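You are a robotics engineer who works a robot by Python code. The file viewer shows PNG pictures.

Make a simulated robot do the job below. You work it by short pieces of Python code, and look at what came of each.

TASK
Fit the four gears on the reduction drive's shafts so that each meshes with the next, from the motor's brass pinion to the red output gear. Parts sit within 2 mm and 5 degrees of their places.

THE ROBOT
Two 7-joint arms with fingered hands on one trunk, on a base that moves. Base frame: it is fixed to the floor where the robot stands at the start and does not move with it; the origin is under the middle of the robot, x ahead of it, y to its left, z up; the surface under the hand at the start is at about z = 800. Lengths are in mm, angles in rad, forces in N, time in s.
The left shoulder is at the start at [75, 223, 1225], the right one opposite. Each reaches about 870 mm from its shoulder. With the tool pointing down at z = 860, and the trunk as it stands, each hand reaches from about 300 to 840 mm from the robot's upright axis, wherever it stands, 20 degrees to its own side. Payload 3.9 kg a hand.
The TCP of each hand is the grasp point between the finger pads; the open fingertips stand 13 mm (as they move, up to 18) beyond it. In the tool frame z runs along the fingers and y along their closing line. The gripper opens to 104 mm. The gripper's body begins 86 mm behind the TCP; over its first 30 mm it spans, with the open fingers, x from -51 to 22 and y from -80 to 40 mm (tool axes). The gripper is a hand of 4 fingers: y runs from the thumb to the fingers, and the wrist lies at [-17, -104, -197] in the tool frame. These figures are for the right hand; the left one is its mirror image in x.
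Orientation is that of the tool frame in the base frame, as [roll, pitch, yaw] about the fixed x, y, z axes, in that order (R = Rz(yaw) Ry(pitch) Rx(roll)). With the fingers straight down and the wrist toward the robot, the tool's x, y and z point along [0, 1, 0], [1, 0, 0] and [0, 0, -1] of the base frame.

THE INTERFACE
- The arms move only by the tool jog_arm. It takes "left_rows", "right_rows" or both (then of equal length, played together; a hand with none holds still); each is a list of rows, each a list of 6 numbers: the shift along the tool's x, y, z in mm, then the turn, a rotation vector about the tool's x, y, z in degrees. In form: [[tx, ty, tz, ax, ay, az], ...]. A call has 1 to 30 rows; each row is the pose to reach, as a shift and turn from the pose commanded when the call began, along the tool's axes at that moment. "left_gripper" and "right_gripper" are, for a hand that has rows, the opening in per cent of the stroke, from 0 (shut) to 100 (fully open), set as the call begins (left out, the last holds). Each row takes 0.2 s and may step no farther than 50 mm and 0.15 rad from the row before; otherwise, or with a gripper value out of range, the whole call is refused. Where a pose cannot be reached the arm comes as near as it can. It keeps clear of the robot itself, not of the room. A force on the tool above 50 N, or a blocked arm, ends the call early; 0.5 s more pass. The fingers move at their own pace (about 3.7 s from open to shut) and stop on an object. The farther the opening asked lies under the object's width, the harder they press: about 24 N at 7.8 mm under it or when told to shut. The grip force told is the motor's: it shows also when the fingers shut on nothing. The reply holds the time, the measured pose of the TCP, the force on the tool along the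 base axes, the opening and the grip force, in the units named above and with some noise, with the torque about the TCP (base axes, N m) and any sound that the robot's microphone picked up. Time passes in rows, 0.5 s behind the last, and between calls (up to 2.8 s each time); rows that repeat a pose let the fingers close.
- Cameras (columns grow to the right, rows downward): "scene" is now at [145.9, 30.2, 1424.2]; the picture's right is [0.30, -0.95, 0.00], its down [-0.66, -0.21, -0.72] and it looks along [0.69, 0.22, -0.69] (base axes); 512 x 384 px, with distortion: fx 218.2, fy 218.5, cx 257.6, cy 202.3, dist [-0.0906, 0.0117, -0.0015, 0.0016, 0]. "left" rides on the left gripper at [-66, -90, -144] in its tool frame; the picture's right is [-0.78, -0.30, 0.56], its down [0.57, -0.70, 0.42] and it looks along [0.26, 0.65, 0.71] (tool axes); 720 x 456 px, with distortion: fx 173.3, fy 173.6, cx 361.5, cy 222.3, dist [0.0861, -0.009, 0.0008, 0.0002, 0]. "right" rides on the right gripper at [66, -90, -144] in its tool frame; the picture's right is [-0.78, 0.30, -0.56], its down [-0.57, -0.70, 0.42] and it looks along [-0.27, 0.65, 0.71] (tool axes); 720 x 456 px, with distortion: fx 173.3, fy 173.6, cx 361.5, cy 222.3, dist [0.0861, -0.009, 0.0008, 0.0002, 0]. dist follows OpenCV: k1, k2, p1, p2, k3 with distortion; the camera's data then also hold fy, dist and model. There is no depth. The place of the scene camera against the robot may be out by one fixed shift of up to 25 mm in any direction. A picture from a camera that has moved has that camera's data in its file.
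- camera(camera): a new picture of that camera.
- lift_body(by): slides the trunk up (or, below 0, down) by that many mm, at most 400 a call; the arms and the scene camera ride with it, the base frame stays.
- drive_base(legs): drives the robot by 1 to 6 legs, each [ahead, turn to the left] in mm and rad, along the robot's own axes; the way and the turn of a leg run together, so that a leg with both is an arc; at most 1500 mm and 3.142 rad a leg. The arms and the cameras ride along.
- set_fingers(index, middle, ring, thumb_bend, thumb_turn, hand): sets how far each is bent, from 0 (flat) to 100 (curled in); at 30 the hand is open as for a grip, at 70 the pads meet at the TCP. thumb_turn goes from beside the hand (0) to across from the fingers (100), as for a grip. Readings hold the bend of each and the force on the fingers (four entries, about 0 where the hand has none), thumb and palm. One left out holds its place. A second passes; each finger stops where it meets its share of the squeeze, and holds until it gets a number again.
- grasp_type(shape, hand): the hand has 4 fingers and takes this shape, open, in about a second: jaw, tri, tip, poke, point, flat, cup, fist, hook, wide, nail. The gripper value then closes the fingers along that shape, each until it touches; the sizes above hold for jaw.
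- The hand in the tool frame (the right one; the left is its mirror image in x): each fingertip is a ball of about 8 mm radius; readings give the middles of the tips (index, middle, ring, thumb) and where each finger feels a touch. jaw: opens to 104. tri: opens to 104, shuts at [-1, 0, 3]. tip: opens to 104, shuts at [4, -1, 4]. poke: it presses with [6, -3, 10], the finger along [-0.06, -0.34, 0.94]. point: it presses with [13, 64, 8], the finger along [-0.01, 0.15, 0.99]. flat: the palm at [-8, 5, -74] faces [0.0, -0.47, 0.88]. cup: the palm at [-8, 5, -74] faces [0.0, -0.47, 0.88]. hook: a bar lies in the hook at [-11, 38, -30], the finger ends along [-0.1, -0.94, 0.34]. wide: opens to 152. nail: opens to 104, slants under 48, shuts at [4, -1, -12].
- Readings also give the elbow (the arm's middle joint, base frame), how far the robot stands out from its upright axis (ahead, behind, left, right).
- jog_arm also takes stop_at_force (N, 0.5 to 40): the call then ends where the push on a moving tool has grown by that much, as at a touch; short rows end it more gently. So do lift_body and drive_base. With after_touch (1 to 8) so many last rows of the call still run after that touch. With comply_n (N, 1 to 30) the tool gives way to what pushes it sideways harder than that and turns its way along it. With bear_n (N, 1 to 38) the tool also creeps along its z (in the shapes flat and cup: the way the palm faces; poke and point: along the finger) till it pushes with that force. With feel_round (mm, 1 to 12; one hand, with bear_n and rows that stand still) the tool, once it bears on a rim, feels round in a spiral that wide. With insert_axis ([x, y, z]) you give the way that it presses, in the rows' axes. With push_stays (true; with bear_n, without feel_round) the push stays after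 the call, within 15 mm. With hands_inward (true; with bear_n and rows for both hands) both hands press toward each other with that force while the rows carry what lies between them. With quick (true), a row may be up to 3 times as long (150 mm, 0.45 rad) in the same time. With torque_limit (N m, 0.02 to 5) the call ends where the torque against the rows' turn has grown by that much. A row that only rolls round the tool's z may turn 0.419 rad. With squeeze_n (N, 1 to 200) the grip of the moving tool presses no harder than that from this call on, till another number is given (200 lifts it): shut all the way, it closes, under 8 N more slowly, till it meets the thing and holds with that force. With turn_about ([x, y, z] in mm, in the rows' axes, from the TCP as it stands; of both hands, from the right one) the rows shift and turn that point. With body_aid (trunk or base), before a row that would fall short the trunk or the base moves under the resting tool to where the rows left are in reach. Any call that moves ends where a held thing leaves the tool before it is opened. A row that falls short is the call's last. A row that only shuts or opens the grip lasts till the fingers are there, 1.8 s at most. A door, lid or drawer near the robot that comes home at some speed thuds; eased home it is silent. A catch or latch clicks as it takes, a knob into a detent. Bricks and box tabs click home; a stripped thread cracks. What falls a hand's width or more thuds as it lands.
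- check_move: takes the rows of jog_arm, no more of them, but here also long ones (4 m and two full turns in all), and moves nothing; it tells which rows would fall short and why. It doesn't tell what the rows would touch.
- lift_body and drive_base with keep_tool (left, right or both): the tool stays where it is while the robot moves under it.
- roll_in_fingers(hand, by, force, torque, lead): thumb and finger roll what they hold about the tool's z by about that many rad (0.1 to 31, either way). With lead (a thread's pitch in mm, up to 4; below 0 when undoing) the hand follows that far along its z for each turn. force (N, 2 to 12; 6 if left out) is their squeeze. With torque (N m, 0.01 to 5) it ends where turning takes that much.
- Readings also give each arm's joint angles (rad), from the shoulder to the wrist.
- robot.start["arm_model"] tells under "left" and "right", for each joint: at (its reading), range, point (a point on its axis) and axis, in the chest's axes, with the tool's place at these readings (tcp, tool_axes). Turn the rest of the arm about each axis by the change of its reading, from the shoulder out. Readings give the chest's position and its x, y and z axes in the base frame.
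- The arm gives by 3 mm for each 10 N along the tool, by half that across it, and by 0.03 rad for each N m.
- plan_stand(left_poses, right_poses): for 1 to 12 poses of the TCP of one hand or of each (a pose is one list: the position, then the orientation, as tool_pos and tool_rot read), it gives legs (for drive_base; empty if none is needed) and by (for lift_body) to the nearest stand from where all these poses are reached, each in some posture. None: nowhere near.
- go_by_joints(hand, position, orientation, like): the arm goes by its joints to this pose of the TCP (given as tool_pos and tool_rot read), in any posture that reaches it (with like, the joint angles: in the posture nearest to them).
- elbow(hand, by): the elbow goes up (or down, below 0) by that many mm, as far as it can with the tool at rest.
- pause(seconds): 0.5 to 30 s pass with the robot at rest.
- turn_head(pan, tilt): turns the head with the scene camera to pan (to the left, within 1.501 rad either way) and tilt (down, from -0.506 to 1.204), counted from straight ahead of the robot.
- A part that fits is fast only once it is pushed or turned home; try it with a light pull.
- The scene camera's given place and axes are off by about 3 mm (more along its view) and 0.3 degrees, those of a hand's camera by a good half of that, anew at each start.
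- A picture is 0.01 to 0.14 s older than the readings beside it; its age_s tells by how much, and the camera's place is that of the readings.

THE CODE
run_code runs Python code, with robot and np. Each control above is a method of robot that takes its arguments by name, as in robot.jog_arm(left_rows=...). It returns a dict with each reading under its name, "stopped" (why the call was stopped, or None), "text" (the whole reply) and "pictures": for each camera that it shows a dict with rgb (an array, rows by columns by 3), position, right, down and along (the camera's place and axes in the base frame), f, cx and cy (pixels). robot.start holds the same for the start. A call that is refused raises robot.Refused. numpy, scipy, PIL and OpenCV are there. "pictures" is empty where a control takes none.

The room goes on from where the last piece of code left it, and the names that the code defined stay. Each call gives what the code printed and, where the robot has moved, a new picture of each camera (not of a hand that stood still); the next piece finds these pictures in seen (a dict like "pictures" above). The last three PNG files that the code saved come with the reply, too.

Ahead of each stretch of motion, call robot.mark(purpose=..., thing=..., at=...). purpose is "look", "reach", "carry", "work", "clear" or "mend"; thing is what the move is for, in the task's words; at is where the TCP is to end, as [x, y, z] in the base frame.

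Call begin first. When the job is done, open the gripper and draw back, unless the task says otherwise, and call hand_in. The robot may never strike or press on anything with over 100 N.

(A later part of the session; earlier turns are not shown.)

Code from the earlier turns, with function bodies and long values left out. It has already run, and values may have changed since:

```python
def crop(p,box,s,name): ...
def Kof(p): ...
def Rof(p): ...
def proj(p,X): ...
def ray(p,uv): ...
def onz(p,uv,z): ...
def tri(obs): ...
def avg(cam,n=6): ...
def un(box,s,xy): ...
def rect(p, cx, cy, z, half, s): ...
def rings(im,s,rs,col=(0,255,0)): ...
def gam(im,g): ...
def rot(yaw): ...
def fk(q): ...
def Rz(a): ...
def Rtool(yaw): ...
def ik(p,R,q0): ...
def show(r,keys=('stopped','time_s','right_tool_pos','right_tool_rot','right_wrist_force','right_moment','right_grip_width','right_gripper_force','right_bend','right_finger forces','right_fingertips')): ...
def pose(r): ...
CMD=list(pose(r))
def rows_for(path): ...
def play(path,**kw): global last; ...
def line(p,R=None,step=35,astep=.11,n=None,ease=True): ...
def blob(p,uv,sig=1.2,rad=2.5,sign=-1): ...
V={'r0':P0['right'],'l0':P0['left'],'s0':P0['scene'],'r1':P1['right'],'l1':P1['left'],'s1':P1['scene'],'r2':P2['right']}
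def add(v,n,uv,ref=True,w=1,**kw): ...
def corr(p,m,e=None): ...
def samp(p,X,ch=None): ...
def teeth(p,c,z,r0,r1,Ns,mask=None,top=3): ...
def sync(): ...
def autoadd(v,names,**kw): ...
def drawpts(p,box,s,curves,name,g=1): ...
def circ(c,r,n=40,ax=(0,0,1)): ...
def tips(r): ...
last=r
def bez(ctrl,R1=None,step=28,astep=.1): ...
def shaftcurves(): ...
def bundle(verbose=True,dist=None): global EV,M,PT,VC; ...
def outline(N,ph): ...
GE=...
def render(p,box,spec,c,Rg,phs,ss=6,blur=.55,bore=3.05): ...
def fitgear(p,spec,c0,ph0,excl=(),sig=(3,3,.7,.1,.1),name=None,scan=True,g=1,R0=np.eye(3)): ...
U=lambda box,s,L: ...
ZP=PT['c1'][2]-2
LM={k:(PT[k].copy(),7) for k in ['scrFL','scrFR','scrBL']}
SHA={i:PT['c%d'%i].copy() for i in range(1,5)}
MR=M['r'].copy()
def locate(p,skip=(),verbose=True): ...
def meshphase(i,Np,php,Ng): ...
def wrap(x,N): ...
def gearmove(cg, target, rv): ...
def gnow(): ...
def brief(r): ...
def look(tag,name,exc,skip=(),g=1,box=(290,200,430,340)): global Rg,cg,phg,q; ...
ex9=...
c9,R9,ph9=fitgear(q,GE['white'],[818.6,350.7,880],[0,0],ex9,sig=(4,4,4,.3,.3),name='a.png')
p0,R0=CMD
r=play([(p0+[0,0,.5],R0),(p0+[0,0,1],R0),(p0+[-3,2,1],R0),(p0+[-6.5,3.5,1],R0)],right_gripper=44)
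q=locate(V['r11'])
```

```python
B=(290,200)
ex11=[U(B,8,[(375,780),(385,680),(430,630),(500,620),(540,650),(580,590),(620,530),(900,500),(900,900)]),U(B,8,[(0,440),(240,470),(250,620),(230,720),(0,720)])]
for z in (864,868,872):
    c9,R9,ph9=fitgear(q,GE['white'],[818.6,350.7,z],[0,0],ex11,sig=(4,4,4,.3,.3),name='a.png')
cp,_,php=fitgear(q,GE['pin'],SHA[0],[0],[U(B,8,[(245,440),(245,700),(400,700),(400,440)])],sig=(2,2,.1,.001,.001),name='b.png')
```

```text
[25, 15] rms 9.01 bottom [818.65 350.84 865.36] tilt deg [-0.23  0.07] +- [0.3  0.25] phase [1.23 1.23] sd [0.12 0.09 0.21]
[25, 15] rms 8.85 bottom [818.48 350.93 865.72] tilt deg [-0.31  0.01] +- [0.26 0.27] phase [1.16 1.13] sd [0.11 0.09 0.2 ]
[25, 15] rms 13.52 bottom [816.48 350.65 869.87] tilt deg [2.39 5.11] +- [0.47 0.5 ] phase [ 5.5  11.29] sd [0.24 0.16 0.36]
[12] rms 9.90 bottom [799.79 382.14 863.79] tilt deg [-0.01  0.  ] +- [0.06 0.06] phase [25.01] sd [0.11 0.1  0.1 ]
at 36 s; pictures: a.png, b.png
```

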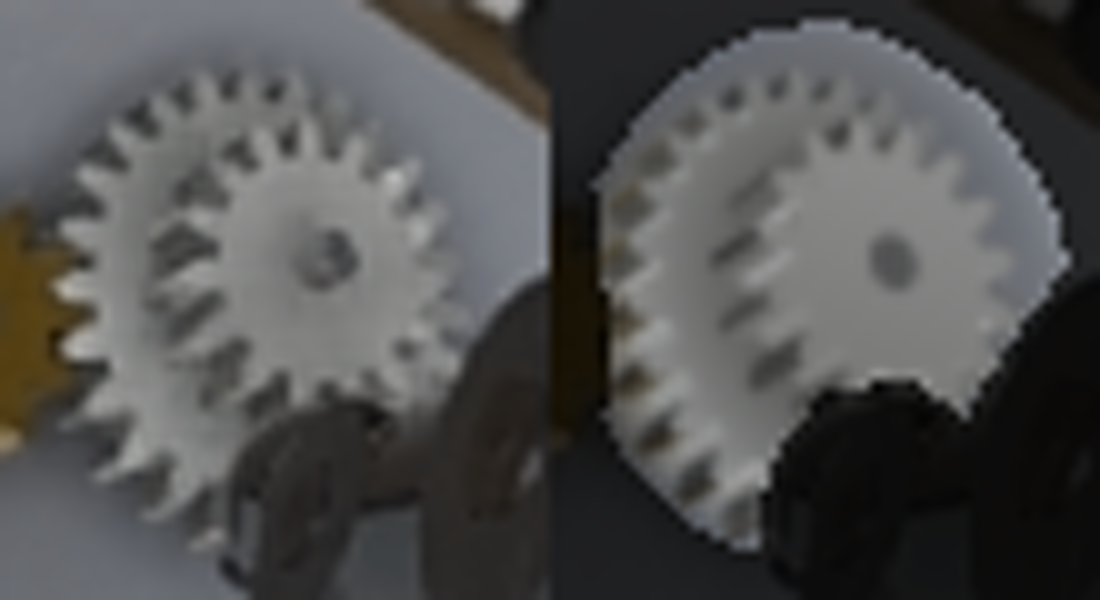

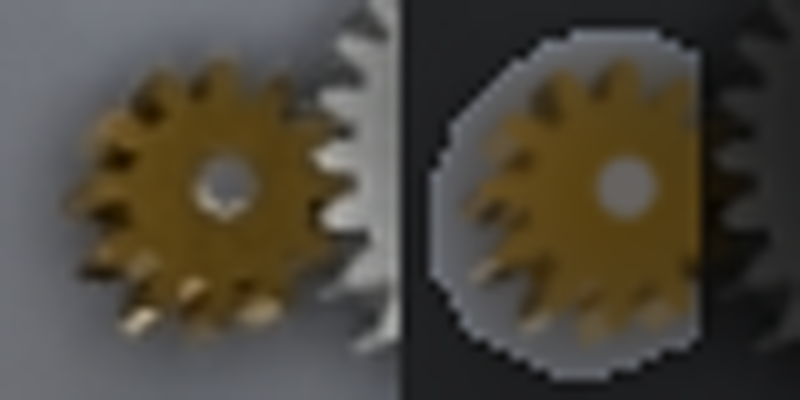

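```python
print('Thandle ends',tri([(VC['r0'],(329,214)),(VC['l0'],(511,129))]),tri([(VC['r0'],(354,224)),(VC['l0'],(548,100))]))
print('rack',onz(VC['r5'],(436,308),805),onz(VC['r5'],(436,336),805))
print(PT['black'])
for N in (19,20,21):
    fitgear(VC['r1'],[(N,0,8),(12,8,18)],PT['black']-[0,0,18],[0,0],g=.5,sig=(3,3,.3,.001,.001))
cb,_,phb=fitgear(q,GE['black'],PT['black']-[0,0,18],[0,0],g=.5,sig=(3,3,.3,.001,.001),name='a.png')
```

```text
Thandle ends (array([699.34,  27.48, 900.65]), [array([ 0.5, -0.8]), array([0.7, 0.8])]) (array([709.75, -42.68, 905.42]), [array([-0.8,  1. ]), array([-1. , -1.5])])
rack [880.14  50.9  805.  ] [825.17  57.11 805.  ]
[772.94 101.49 817.16]
[19, 12] rms 8.01 bottom [773.28 100.85 799.19] tilt deg [0. 0.] +- [0.06 0.06] phase [11.4   5.17] sd [0.18 0.16 0.25]
[20, 12] rms 6.68 bottom [773.78 100.83 799.21] tilt deg [0. 0.] +- [0.06 0.06] phase [1.02 6.88] sd [0.14 0.14 0.22]
[21, 12] rms 8.82 bottom [772.91 101.77 799.43] tilt deg [0.01 0.  ] +- [0.06 0.06] phase [15.94  8.71] sd [0.16 0.16 0.23]
[20, 12] rms 9.14 bottom [773.39 100.86 798.94] tilt deg [-0.01  0.  ] +- [0.06 0.06] phase [0.71 6.46] sd [0.05 0.14 0.12]
at 36 s; pictures: a.png
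```

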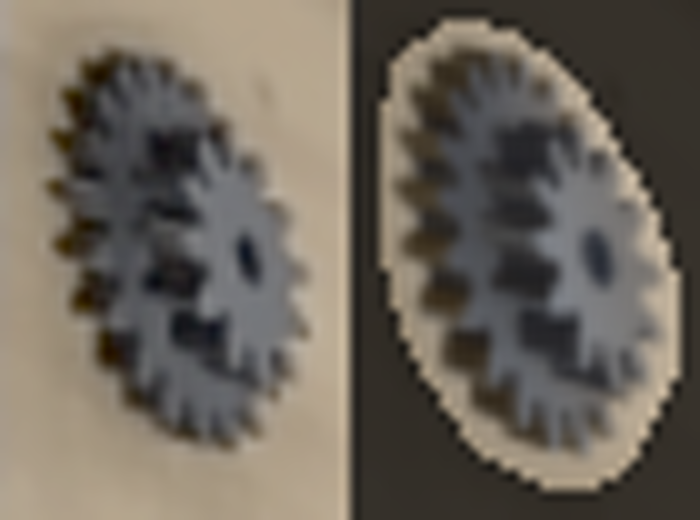

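```python
robot.mark(purpose='reach',thing='black gear',at=[773,102,820])
path=bez([[818,352,1000],[772,90,1040],[772.5,102,842]],Rtool(-.145),step=34)
print(np.array([p for p,R in path]))
r=play(path,right_gripper=39);show(r)
V['r12']=avg('right');q=corr(V['r12'],MR)
crop(gam(V['r12']['rgb'],.5),(290,200,430,340),8,'b.png')
```

```text
[[818.2  351.64 919.24]
 [817.25 346.45 933.15]
 [815.07 334.38 948.76]
 [811.68 315.38 963.07]
 [807.31 290.85 974.39]
 [802.22 262.34 981.74]
 [796.69 231.39 984.28]
 [791.   199.69 981.16]
 [785.51 169.32 971.52]
 [780.68 142.91 955.08]
 [776.97 123.01 933.19]
 [774.56 110.55 908.97]
 [773.26 104.24 885.79]
 [772.68 101.92 866.02]
 [772.51 101.64 851.1 ]
 [772.5  102.   842.  ]]
stopped None
time_s 39.2
right_tool_pos [773.5, 101.9, 838.2]
right_tool_rot [3.136, 0.001, 1.426]
right_wrist_force [0.1, -0.2, 0.9]
right_moment [-0.04, 0.02, -0.01]
right_grip_width 41.5
right_gripper_force 0.0
right_bend [55.0, 55.0, 95.0, 53.0, 100.0]
right_finger forces [0.0, 0.1, 0.0, 0.1, 0.0, 0.0]
right_fingertips [[8.7, 27.4, 3.8], [-11.4, 27.7, 4.1], [-29.3, -7.1, -53.6], [-0.3, -28.8, 2.7]]
right joints allow a turn about the tool's z of [5.585, -1.047]
at 39 s; pictures: scene, right, b.png
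```

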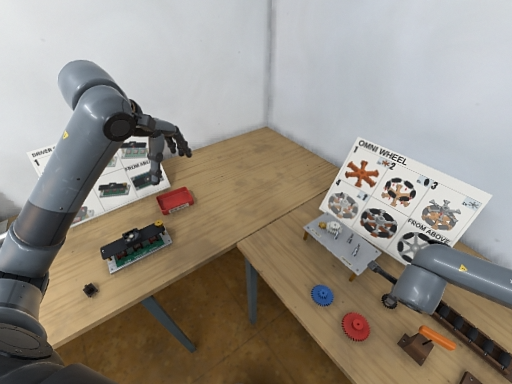

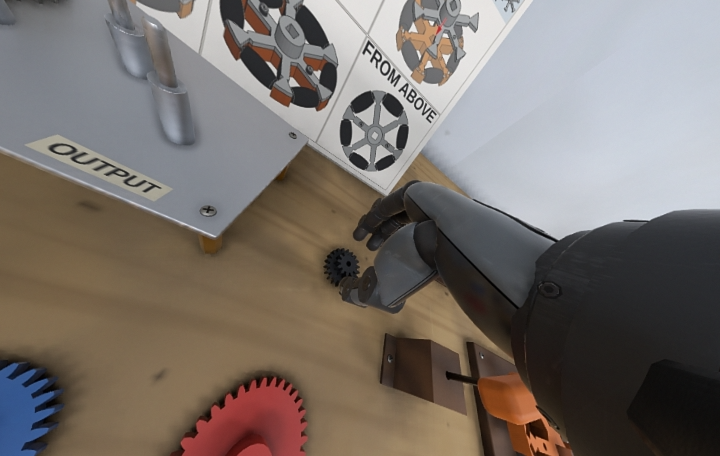

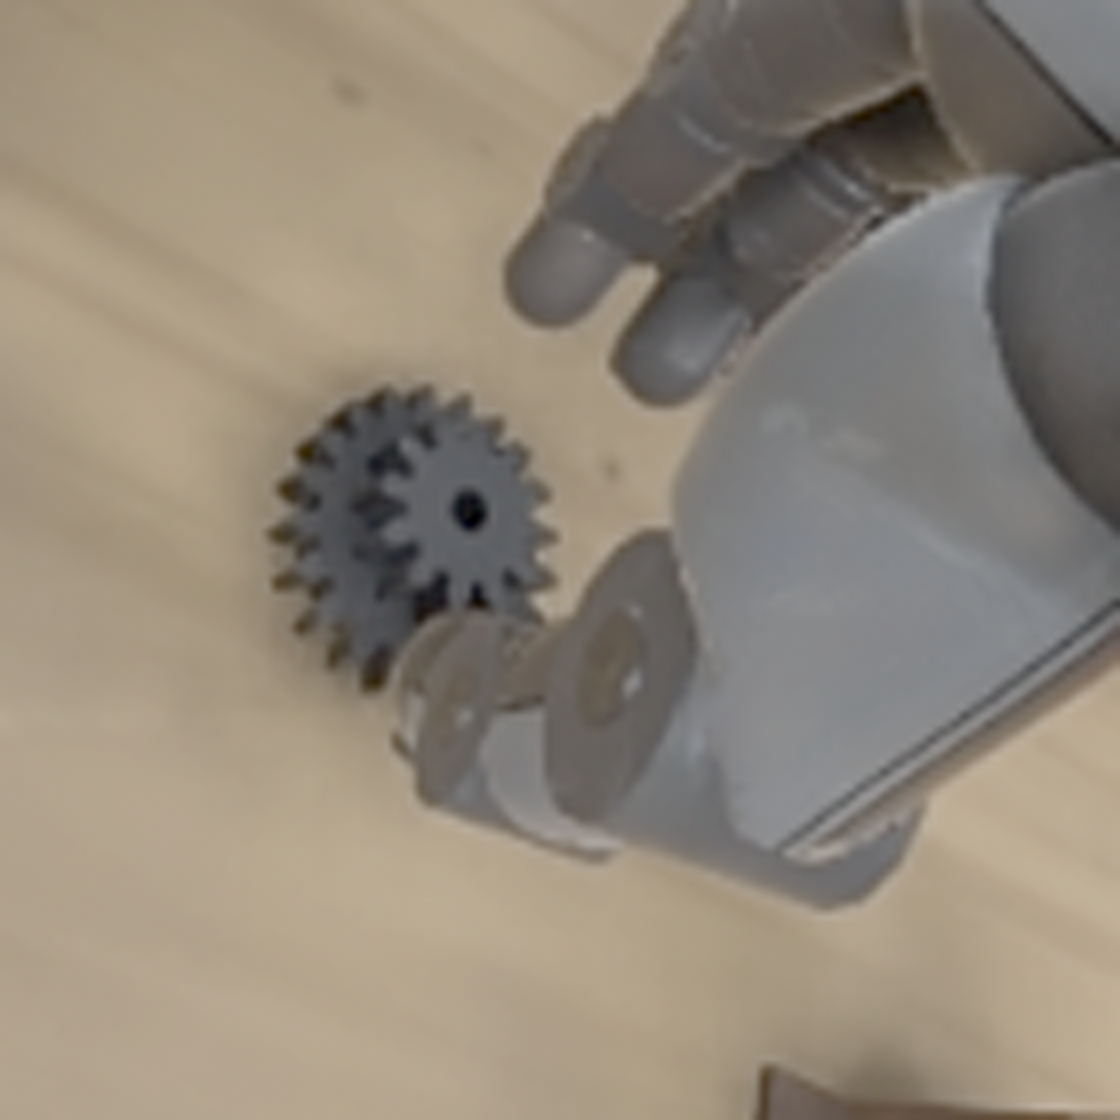

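```python
ex12=[U(B,8,[(385,760),(385,670),(420,610),(480,600),(540,620),(580,560),(900,500),(900,900)])]
cb,Rb,phb=fitgear(q,GE['black'],[773.5,100.9,799],[0,0],ex12,g=.5,sig=(3,3,3,.01,.01),name='a.png')
pt,Rt=pose(last);print(Rt.T@(cb-pt))
def shaftcurves():
    cs=[]
    for i in range(1,5):
        s=SHA[i]
        cs+=[(circ([*s[:2],ZP],5.5,24),(255,0,0)),(circ(s,5.5,24),(0,255,0)),(circ(s+[0,0,21],2.9,14),(255,255,0))]
    return cs+[(np.array([PT[k] for k in ['scrFR','scrBR','scrFL','scrBL','pin','k1','k2']]),(255,0,255))]
_=drawpts(q,(90,0,230,155),8,shaftcurves(),'b.png')
_=drawpts(q,(60,115,320,260),6,shaftcurves(),'c.png')
```

```text
[20, 12] rms 6.35 bottom [773.95 100.25 798.13] tilt deg [ 0.07 -0.19] +- [0.23 0.22] phase [0.92 6.89] sd [0.09 0.08 0.16]
[-1.52  0.45 40.08]
at 39 s; pictures: a.png, b.png, c.png
```

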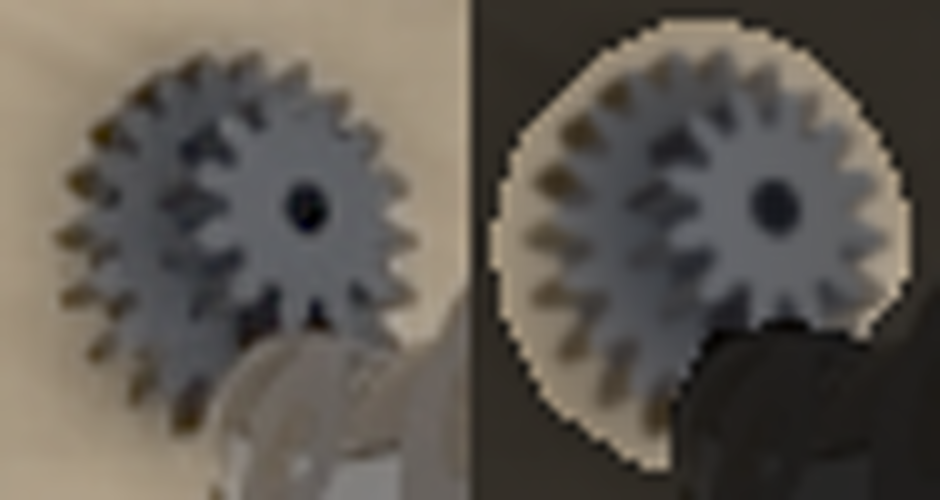

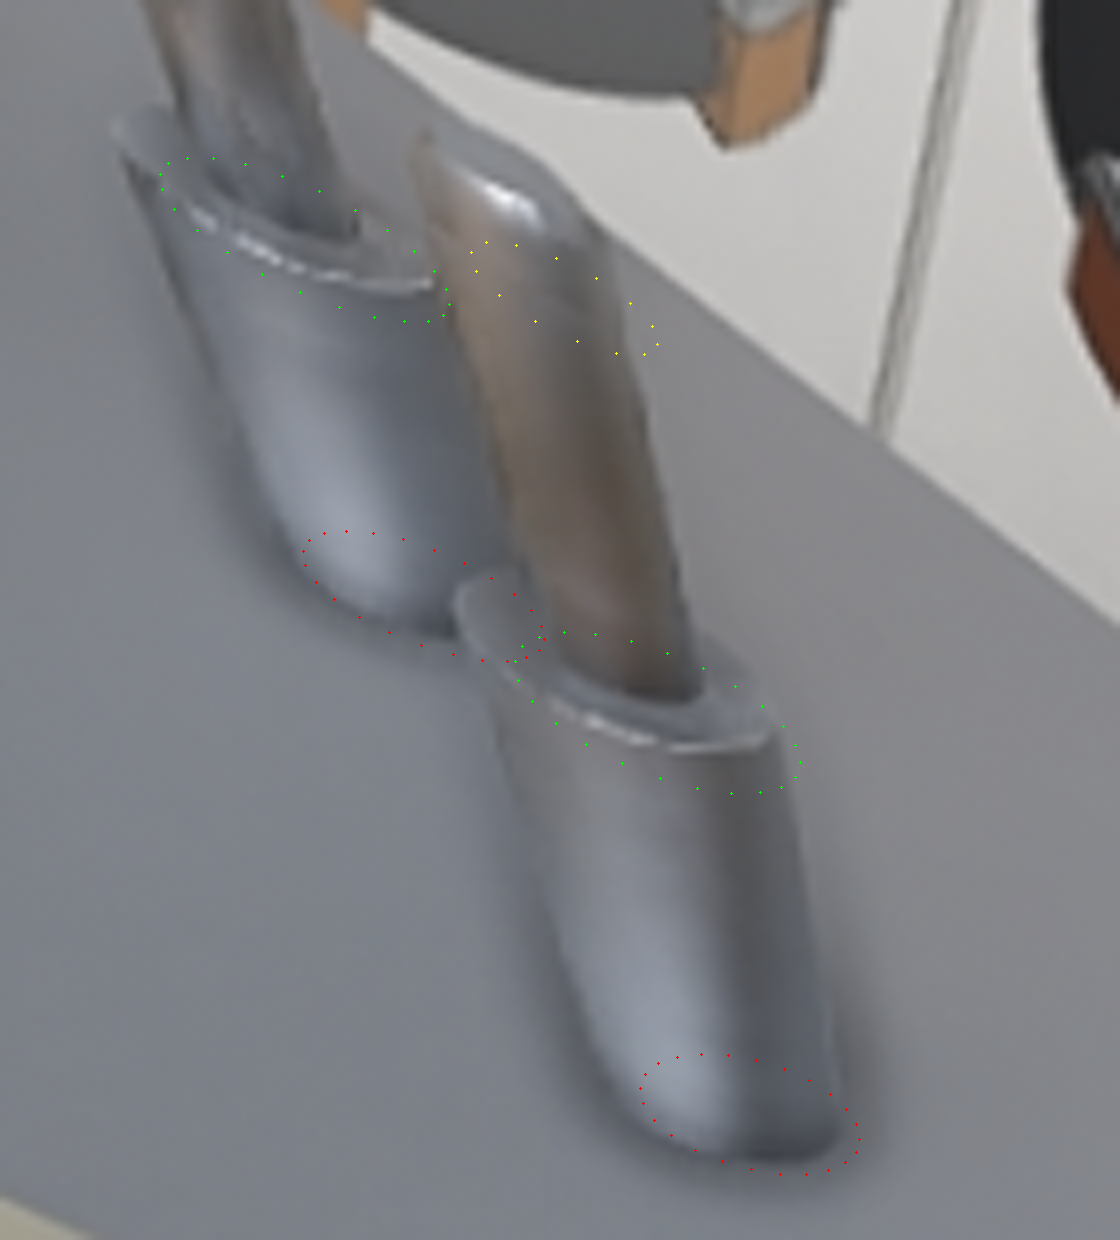

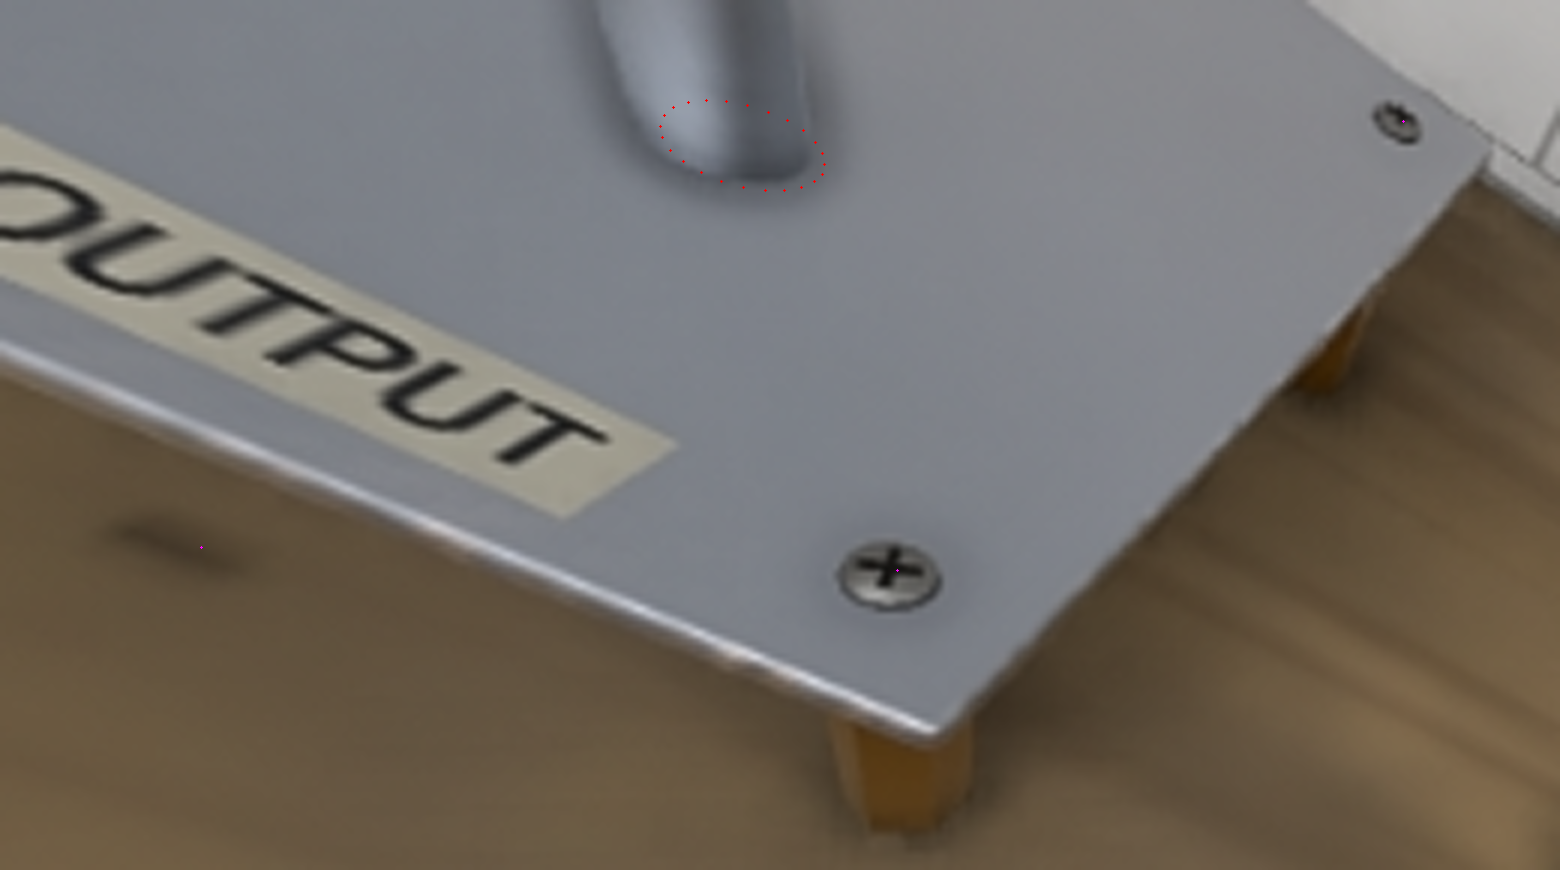

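```python
p0,R0=CMD
r=play(line(p0+[0.3,-0.5,-21.5],R0,n=4),stop_at_force=4,right_gripper=36);show(r)
V['r13']=avg('right');q=corr(V['r13'],MR)
pt,Rt=pose(last);print(Rt.T@(cb-pt))
ex13=[U(B,8,[(385,760),(385,660),(420,600),(480,580),(540,600),(590,540),(680,500),(900,500),(900,900)]),U(B,8,[(485,250),(490,330),(560,360),(600,400),(680,440),(800,200)])]
cb2,Rb,phb=fitgear(q,GE['black'],cb,[0,0],ex13,g=.5,sig=(3,3,3,.01,.01),name='a.png');print(Rt.T@(cb2-pt))
crop(gam(V['r13']['rgb'],.5),(290,200,430,340),8,'b.png')
```

```text
stopped None
time_s 40.6
right_tool_pos [772.7, 101.7, 819.2]
right_tool_rot [3.136, 0.001, 1.426]
right_wrist_force [-0.4, -0.7, 0.4]
right_moment [0.0, 0.0, -0.01]
right_grip_width 39.1
right_gripper_force 0.1
right_bend [55.0, 56.0, 95.0, 54.0, 100.0]
right_finger forces [0.0, 0.0, 0.1, 0.0, 0.0, 0.1]
right_fingertips [[8.7, 27.0, 3.8], [-10.5, 26.0, 3.7], [-29.3, -7.1, -53.6], [0.2, -28.0, 2.6]]
right joints allow a turn about the tool's z of [5.585, -1.047]
[-1.23  1.32 21.08]
[20, 12] rms 5.97 bottom [774.38 100.04 798.25] tilt deg [-0.18 -0.16] +- [0.26 0.23] phase [1.08 6.89] sd [0.1  0.09 0.17]
[-1.38  1.78 20.97]
at 41 s; pictures: scene, right, a.png, b.png
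```

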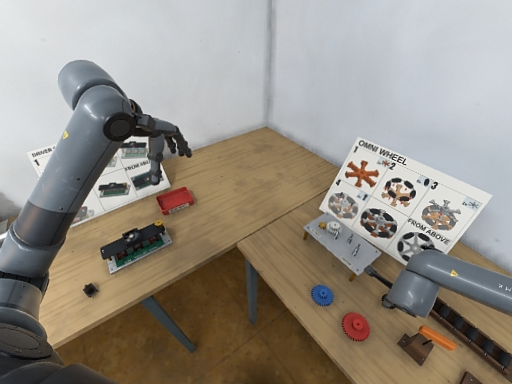

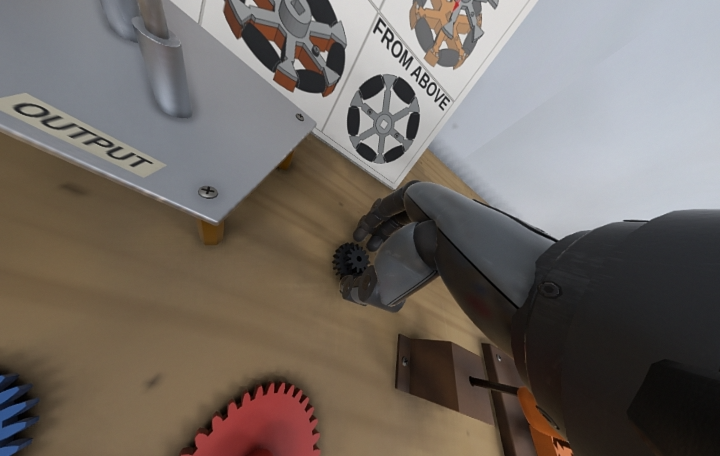

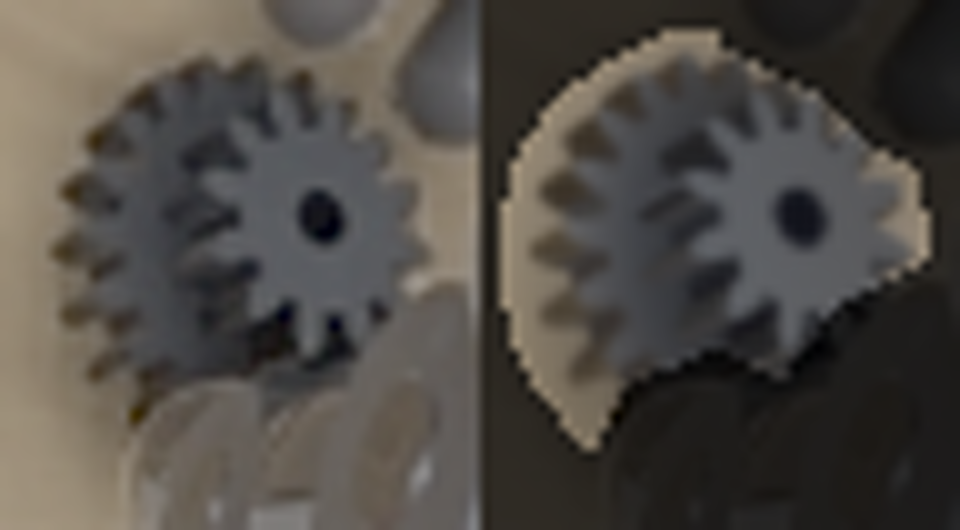

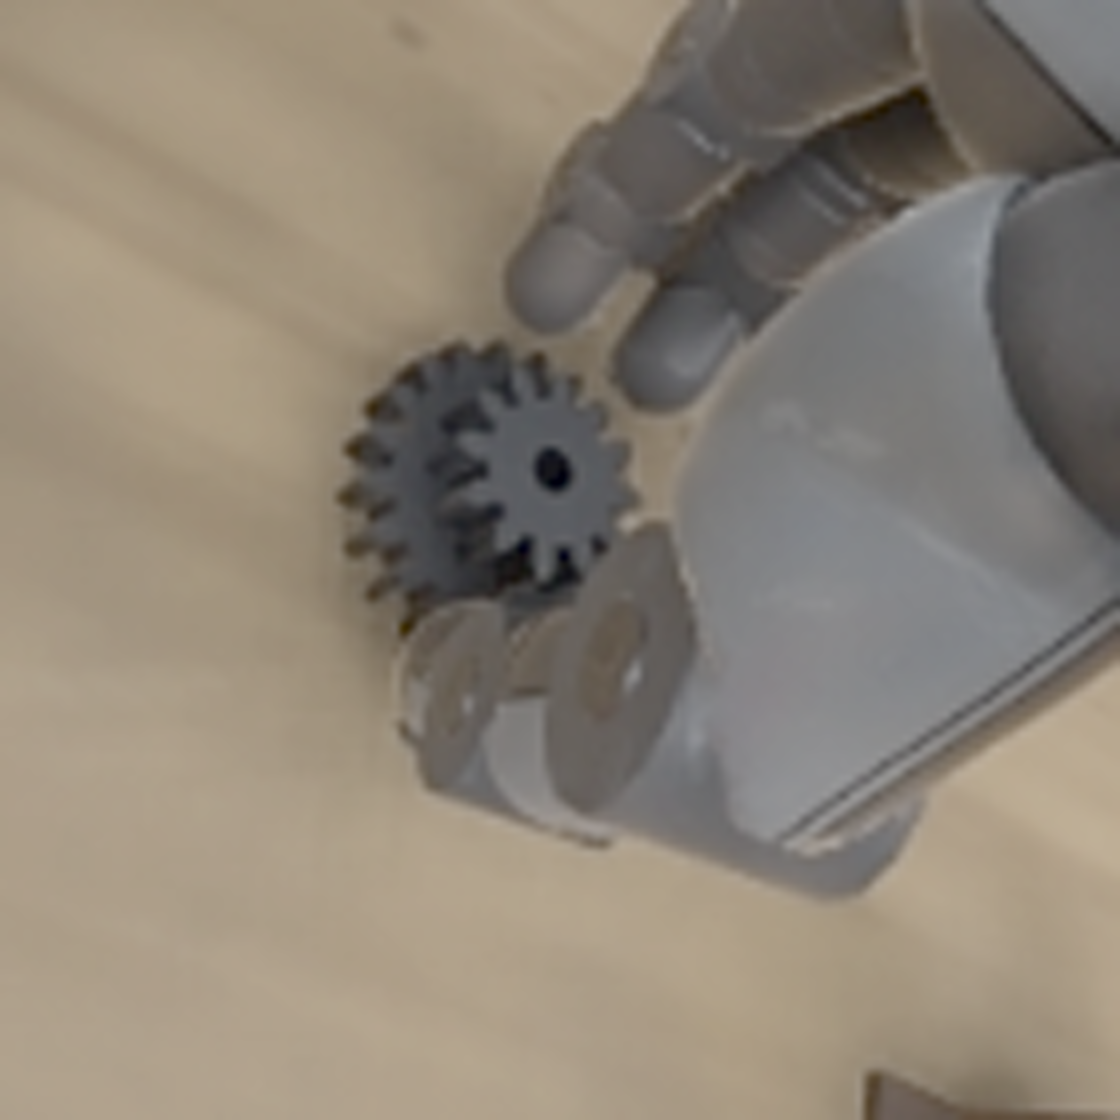

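```python
p0,R0=CMD
r=play([(p0+[.5,-.3,-1.0],R0)]*7,right_gripper=0,squeeze_n=13);show(r)
V['r14']=avg('right');q=corr(V['r14'],MR)
crop(gam(V['r14']['rgb'],.5),(290,200,430,340),8,'b.png')
```

```text
stopped None
time_s 42.5
right_tool_pos [772.2, 101.3, 819.1]
right_tool_rot [3.135, 0.0, 1.426]
right_wrist_force [0.6, 0.3, 2.2]
right_moment [0.0, -0.04, 0.02]
right_grip_width 25.1
right_gripper_force 13.2
right_bend [62.0, 61.0, 100.0, 60.0, 100.0]
right_finger forces [5.2, 7.1, 0.0, 0.0, 12.4, 0.0]
right_fingertips [[7.8, 18.9, 3.7], [-11.2, 20.4, 3.0], [-30.5, -7.1, -61.4], [-0.2, -21.6, 2.0]]
left_mean force [0.14, -0.11, 0.1]
right_mean force [0.06, -0.01, 1.84]
right_touch [[4.4, 19.2, 11.7], [-9.0, 18.8, 12.3], None, [-1.7, -19.1, 7.3]]
right joints allow a turn about the tool's z of [5.585, -1.047]
at 42 s; pictures: scene, right, b.png
```

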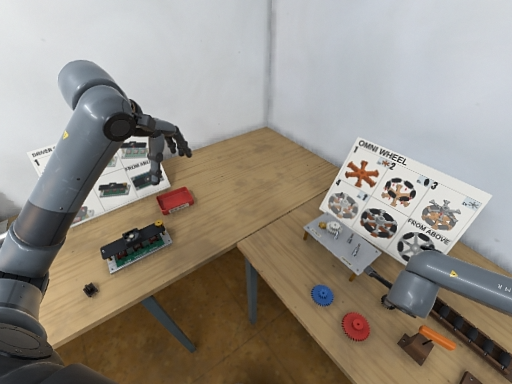

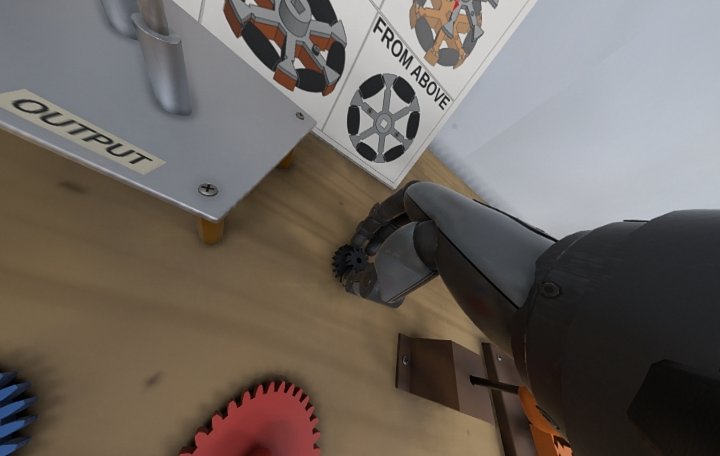

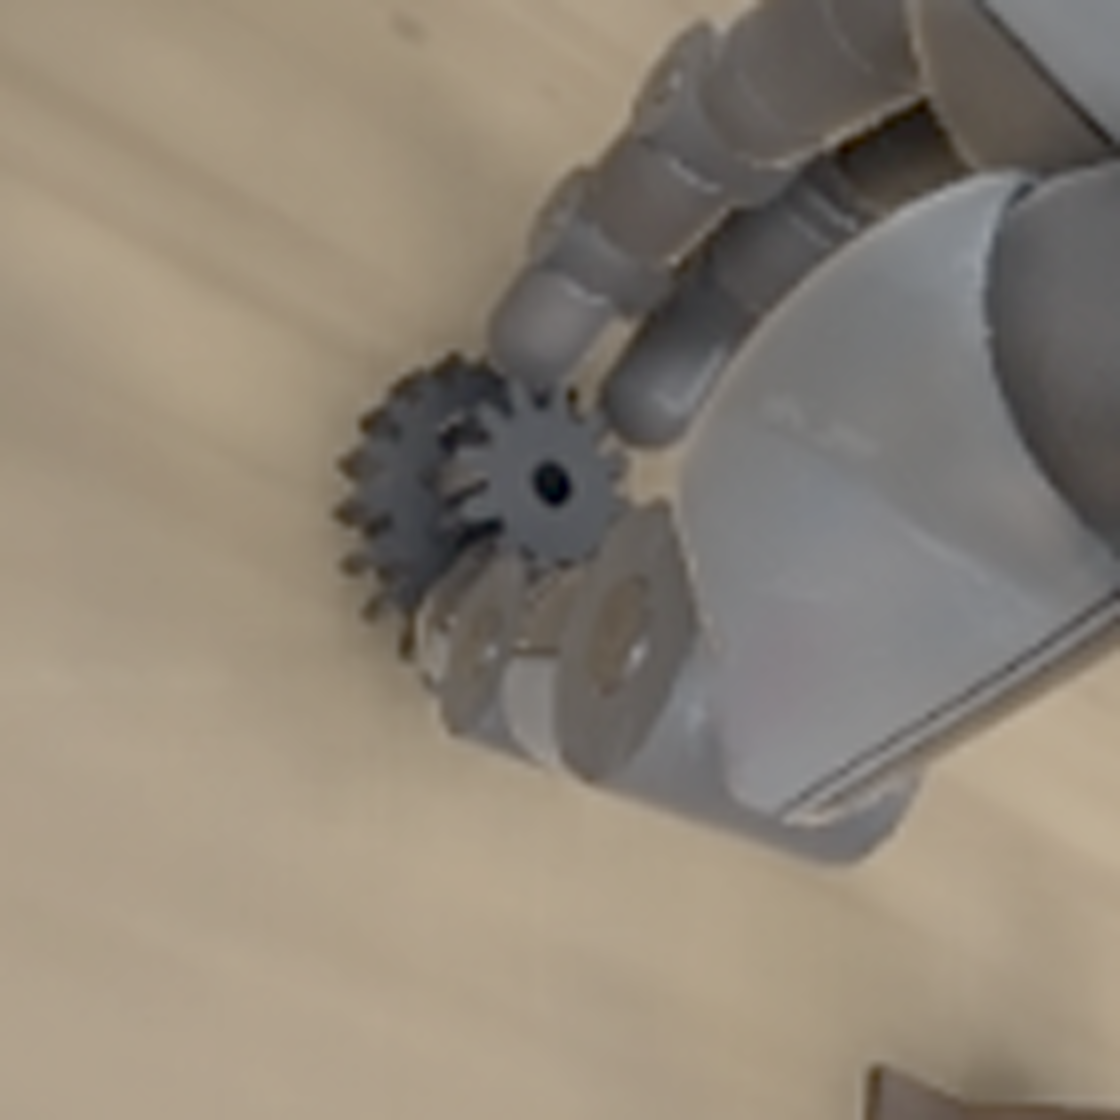

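```python
robot.mark(purpose='mend',thing='black gear',at=[772,101,820])
p0,R0=CMD
r=play([(p0+[0,0,1.8],R0)],right_gripper=29);show(r,('right_tool_pos','right_wrist_force','right_grip_width','right_finger forces'))
p0,R0=CMD
r=play([(p0,R0)]*5,right_gripper=0,squeeze_n=13);show(r)
V['r14']=avg('right');q=corr(V['r14'],MR)
crop(gam(V['r14']['rgb'],.5),(290,200,430,340),8,'b.png')
```

```text
right_tool_pos [774.6, 101.9, 820.1]
right_wrist_force [0.8, -0.2, 0.9]
right_grip_width 28.6
right_finger forces [0.0, 0.4, 0.0, 0.0, 0.0, 0.0]
right_touch [None, [-11.2, 19.5, 12.6], None, None]
right joints allow a turn about the tool's z of [5.585, -1.047]
stopped None
time_s 45.2
right_tool_pos [774.4, 102.3, 821.4]
right_tool_rot [3.134, -0.001, 1.426]
right_wrist_force [-0.6, 0.0, 2.1]
right_moment [0.01, -0.06, 0.0]
right_grip_width 17.3
right_gripper_force 13.3
right_bend [62.0, 63.0, 100.0, 63.0, 100.0]
right_finger forces [10.5, 4.7, 0.1, 0.0, 14.1, 0.1]
right_fingertips [[7.7, 17.1, 4.4], [-11.8, 17.0, 4.0], [-29.7, -5.7, -62.8], [-1.1, -17.5, 2.5]]
left_mean force [0.04, 0.11, 0.12]
right_mean force [0.15, 0.21, 1.33]
right_touch [[7.1, 13.4, 5.9], [-10.5, 11.9, 4.7], None, [0.1, -12.3, 3.4]]
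right joints allow a turn about the tool's z of [5.585, -1.047]
at 45 s; pictures: scene, right, b.png
```

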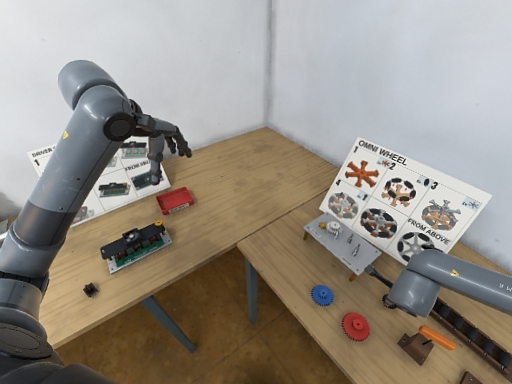

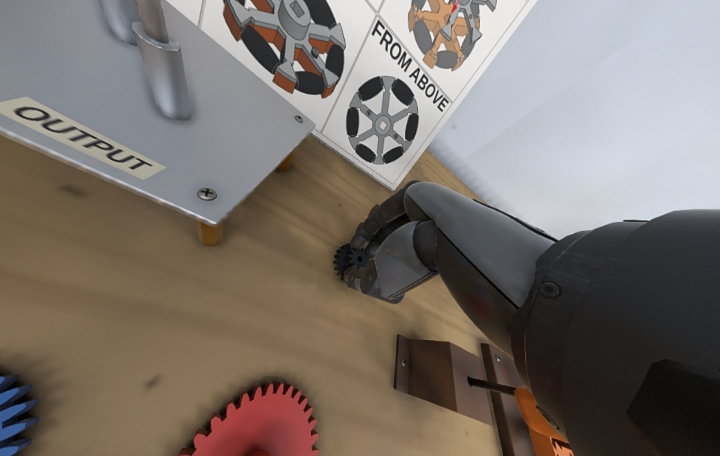

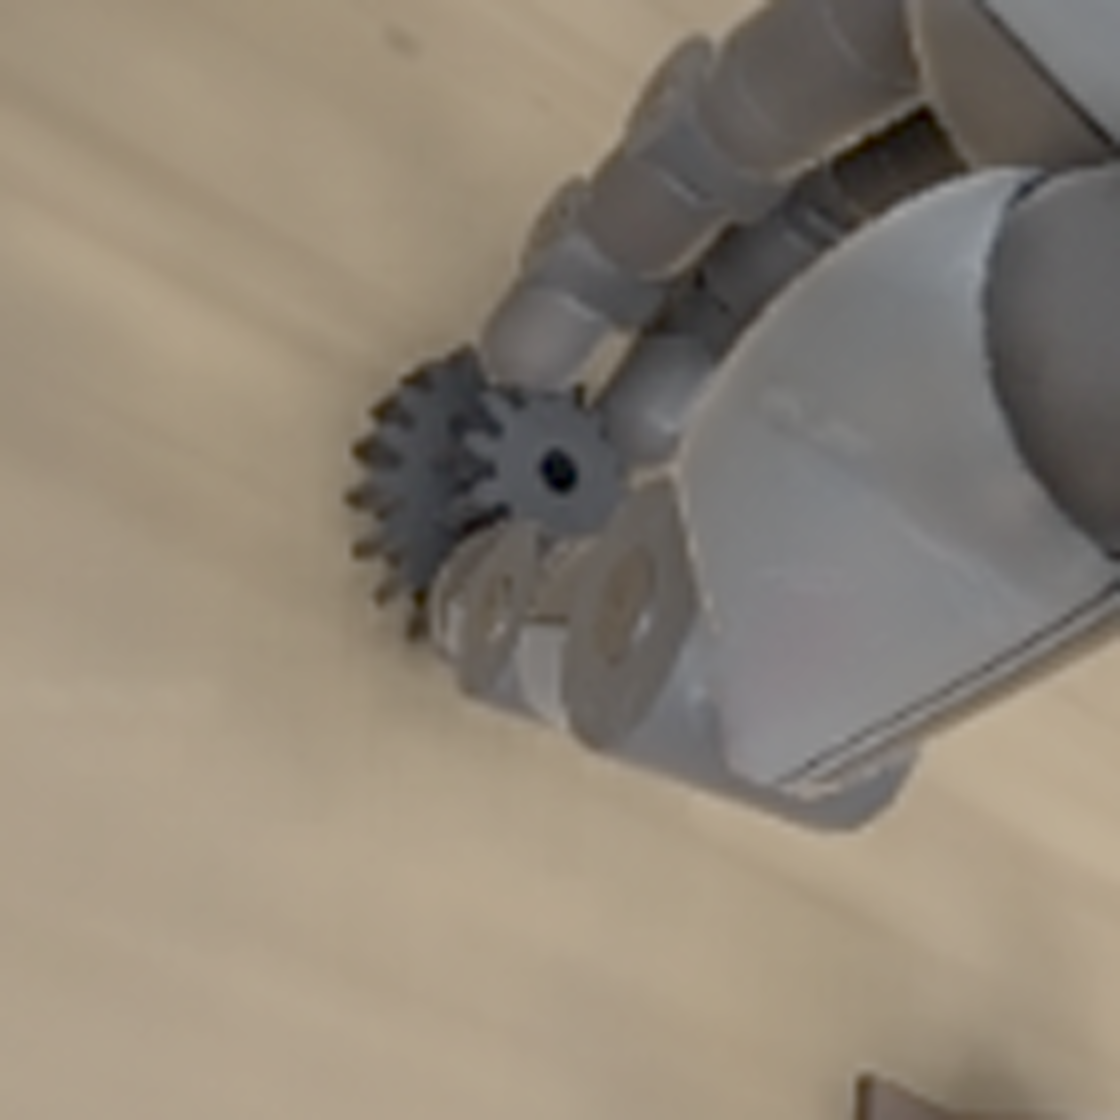

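```python
for k,xy in {'scrFR':(889,573),'scrBR':(1397,122),'k1':(175,545)}.items(): add('r12',k,un((60,115),6,xy),ref=False,w=.6 if k!='k1' else .2)
for k,xy in {'c4':(616,660),'t4':(508,176),'c3':(275,198)}.items(): add('r12',k,un((90,0),8,xy),ref=False,w=.3)
add('r12','black',un(B,8,(470,511)),ref=False)
for k,xy in {'scrBL':(157,194),'pin':(129,600),'scrBR':(1056,797),'c2':(490,828),'c3':(787,795)}.items(): add('r10',k,un(B,8,xy),ref=False,w=1 if len(k)>2 else .6)
q10=locate(V['r10'],verbose=False)
for k in ['scrFL','scrFR']: add('r10',k,proj(q10,LM[k][0])[0],ref=False)
old=dict(PT)
bundle(True,dist=[37,35,42])
def shaftcurves():
    cs=[]
    for i in range(1,5):
        s=PT['c%d'%i]
        cs+=[(circ([*s[:2],PT['scrFL'][2]-.7],6,24),(255,0,0)),(circ(s,6,24),(0,255,0)),(circ(s+[0,0,22],2.9,14),(255,255,0))]
    return cs
_=drawpts(VC['r10'],(330,285,445,360),13,shaftcurves(),'a.png')
_=drawpts(VC['r12'],(90,0,230,155),7,shaftcurves(),'b.png')
crop(V['r12'],(0,0,140,80),8,'c.png')
```

```text
mount [ 0.09  0.03  1.42 -1.39 -0.66 -0.8 ] [-0.49  0.69 -1.53  2.57 -3.72  1.89]
{'l0': array([-0.08,  0.06, -0.15, -0.57, -1.14,  0.7 ]), 'l1': array([-0.06,  0.14, -0.  ,  1.76, -0.31,  0.11]), 'r0': array([ 0.15, -0.3 , -0.24, -0.82, -0.31,  1.19]), 'r1': array([-0.07,  0.6 ,  0.37,  0.76,  0.31,  0.22]), 'r10': array([ 1.06,  0.17,  0.19, -1.04, -0.45, -0.14]), 'r12': array([-0.78, -0.05,  1.21,  0.19, -1.05, -1.05]), 'r2': array([-0.41, -0.49, -0.95,  0.3 , -0.12, -0.09]), 'r3': array([-0.18, -1.  , -0.13, -0.7 ,  2.31, -0.09]), 'r5': array([ 0.35,  1.15, -0.19,  0.66, -0.73, -0.39])}
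black [773.   101.61 817.74] {'r0': 0.48, 'l0': 0.34, 'r1': 0.16, 'r5': 0.1, 'r12': 0.17}
blue [642.77 243.74 817.64] {'r0': 0.07, 'l0': 0.12, 'r1': 0.05, 'r2': 0.23, 'r3': 0.22}
c1 [818.16 350.91 864.28] {'l1': 1.73, 'r0': 0.47, 'r2': 0.41, 'r5': 0.36, 'r3': 0.14}
c2 [794.11 325.57 874.34] {'l1': 0.74, 'r0': 0.38, 'r5': 0.13, 'r3': 0.06, 'r10': 0.41}
c3 [812.32 287.56 884.97] {'l1': 1.87, 'r0': 0.74, 'r3': 0.59, 'r12': 0.19, 'r10': 0.52}
c4 [783.68 251.27 894.47] {'r0': 1.99, 'l0': 1.07, 'r5': 0.11, 'r12': 0.66}
k1 [747.93 280.74 799.36] {'r0': 0.25, 'l0': 0.27, 'r1': 0.04, 'l1': 0.08, 'r12': 0.3}
k2 [673.85 192.02 799.35] {'r0': 0.07, 'l0': 0.15, 'r1': 0.11, 'r2': 0.1}
k3 [630.94 296.03 799.44] {'r0': 0.1, 'r1': 0.04, 'l1': 0.21, 'r2': 0.08, 'r3': 0.14}
k4 [561.05 271.71 799.35] {'r0': 0.09, 'l0': 0.1, 'r2': 0.21, 'r3': 0.17}
pin [799.36 382.71 874.26] {'r0': 0.05, 'r1': 0.22, 'l1': 0.15, 'r2': 0.06, 'r3': 0.04, 'r5': 0.13, 'r10': 0.12}
red [641.65 129.64 821.51] {'r0': 0.06, 'l0': 0.06, 'r1': 0.01, 'r2': 0.09, 'r3': 0.14}
scrBL [859.38 405.27 862.52] {'r0': 0.13, 'l0': 0.21, 'r1': 0.1, 'l1': 0.11, 'r2': 0.02, 'r3': 0.15, 'r5': 0.13, 'r10': 0.1}
scrBR [847.04 209.67 862.45] {'r0': 0.44, 'l0': 0.18, 'r12': 0.36, 'r10': 0.1}
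scrFL [759.37 411.2  862.47] {'r0': 0.16, 'l0': 0.09, 'r1': 0.11, 'l1': 0.06, 'r2': 0.31, 'r3': 0.08, 'r5': 0.1, 'r10': 0.15}
scrFR [747.18 215.81 862.45] {'r0': 0.21, 'l0': 0.05, 'r5': 0.16, 'r12': 0.33, 'r10': 0.15}
t1 [818.16 350.9  887.13] {'l1': 0.65, 'r0': 0.5, 'r2': 0.35, 'r3': 0.09}
t2 [794.11 325.58 897.  ] {'l1': 2.65, 'r0': 0.36, 'r5': 0.22, 'r3': 0.31}
t3 [812.32 287.57 907.18] {'l1': 1.08, 'r0': 0.9, 'r3': 0.55}
t4 [783.7  251.25 917.  ] {'r0': 1.23, 'l0': 0.98, 'r5': 0.25, 'r12': 0.88}
white [664.02 344.13 817.65] {'r0': 0.1, 'l0': 0.13, 'r1': 0.12, 'l1': 0.39, 'r2': 0.01, 'r3': 0.14}
dist [36.94 34.94 42.14 46.23]
at 45 s; pictures: a.png, b.png, c.png
```

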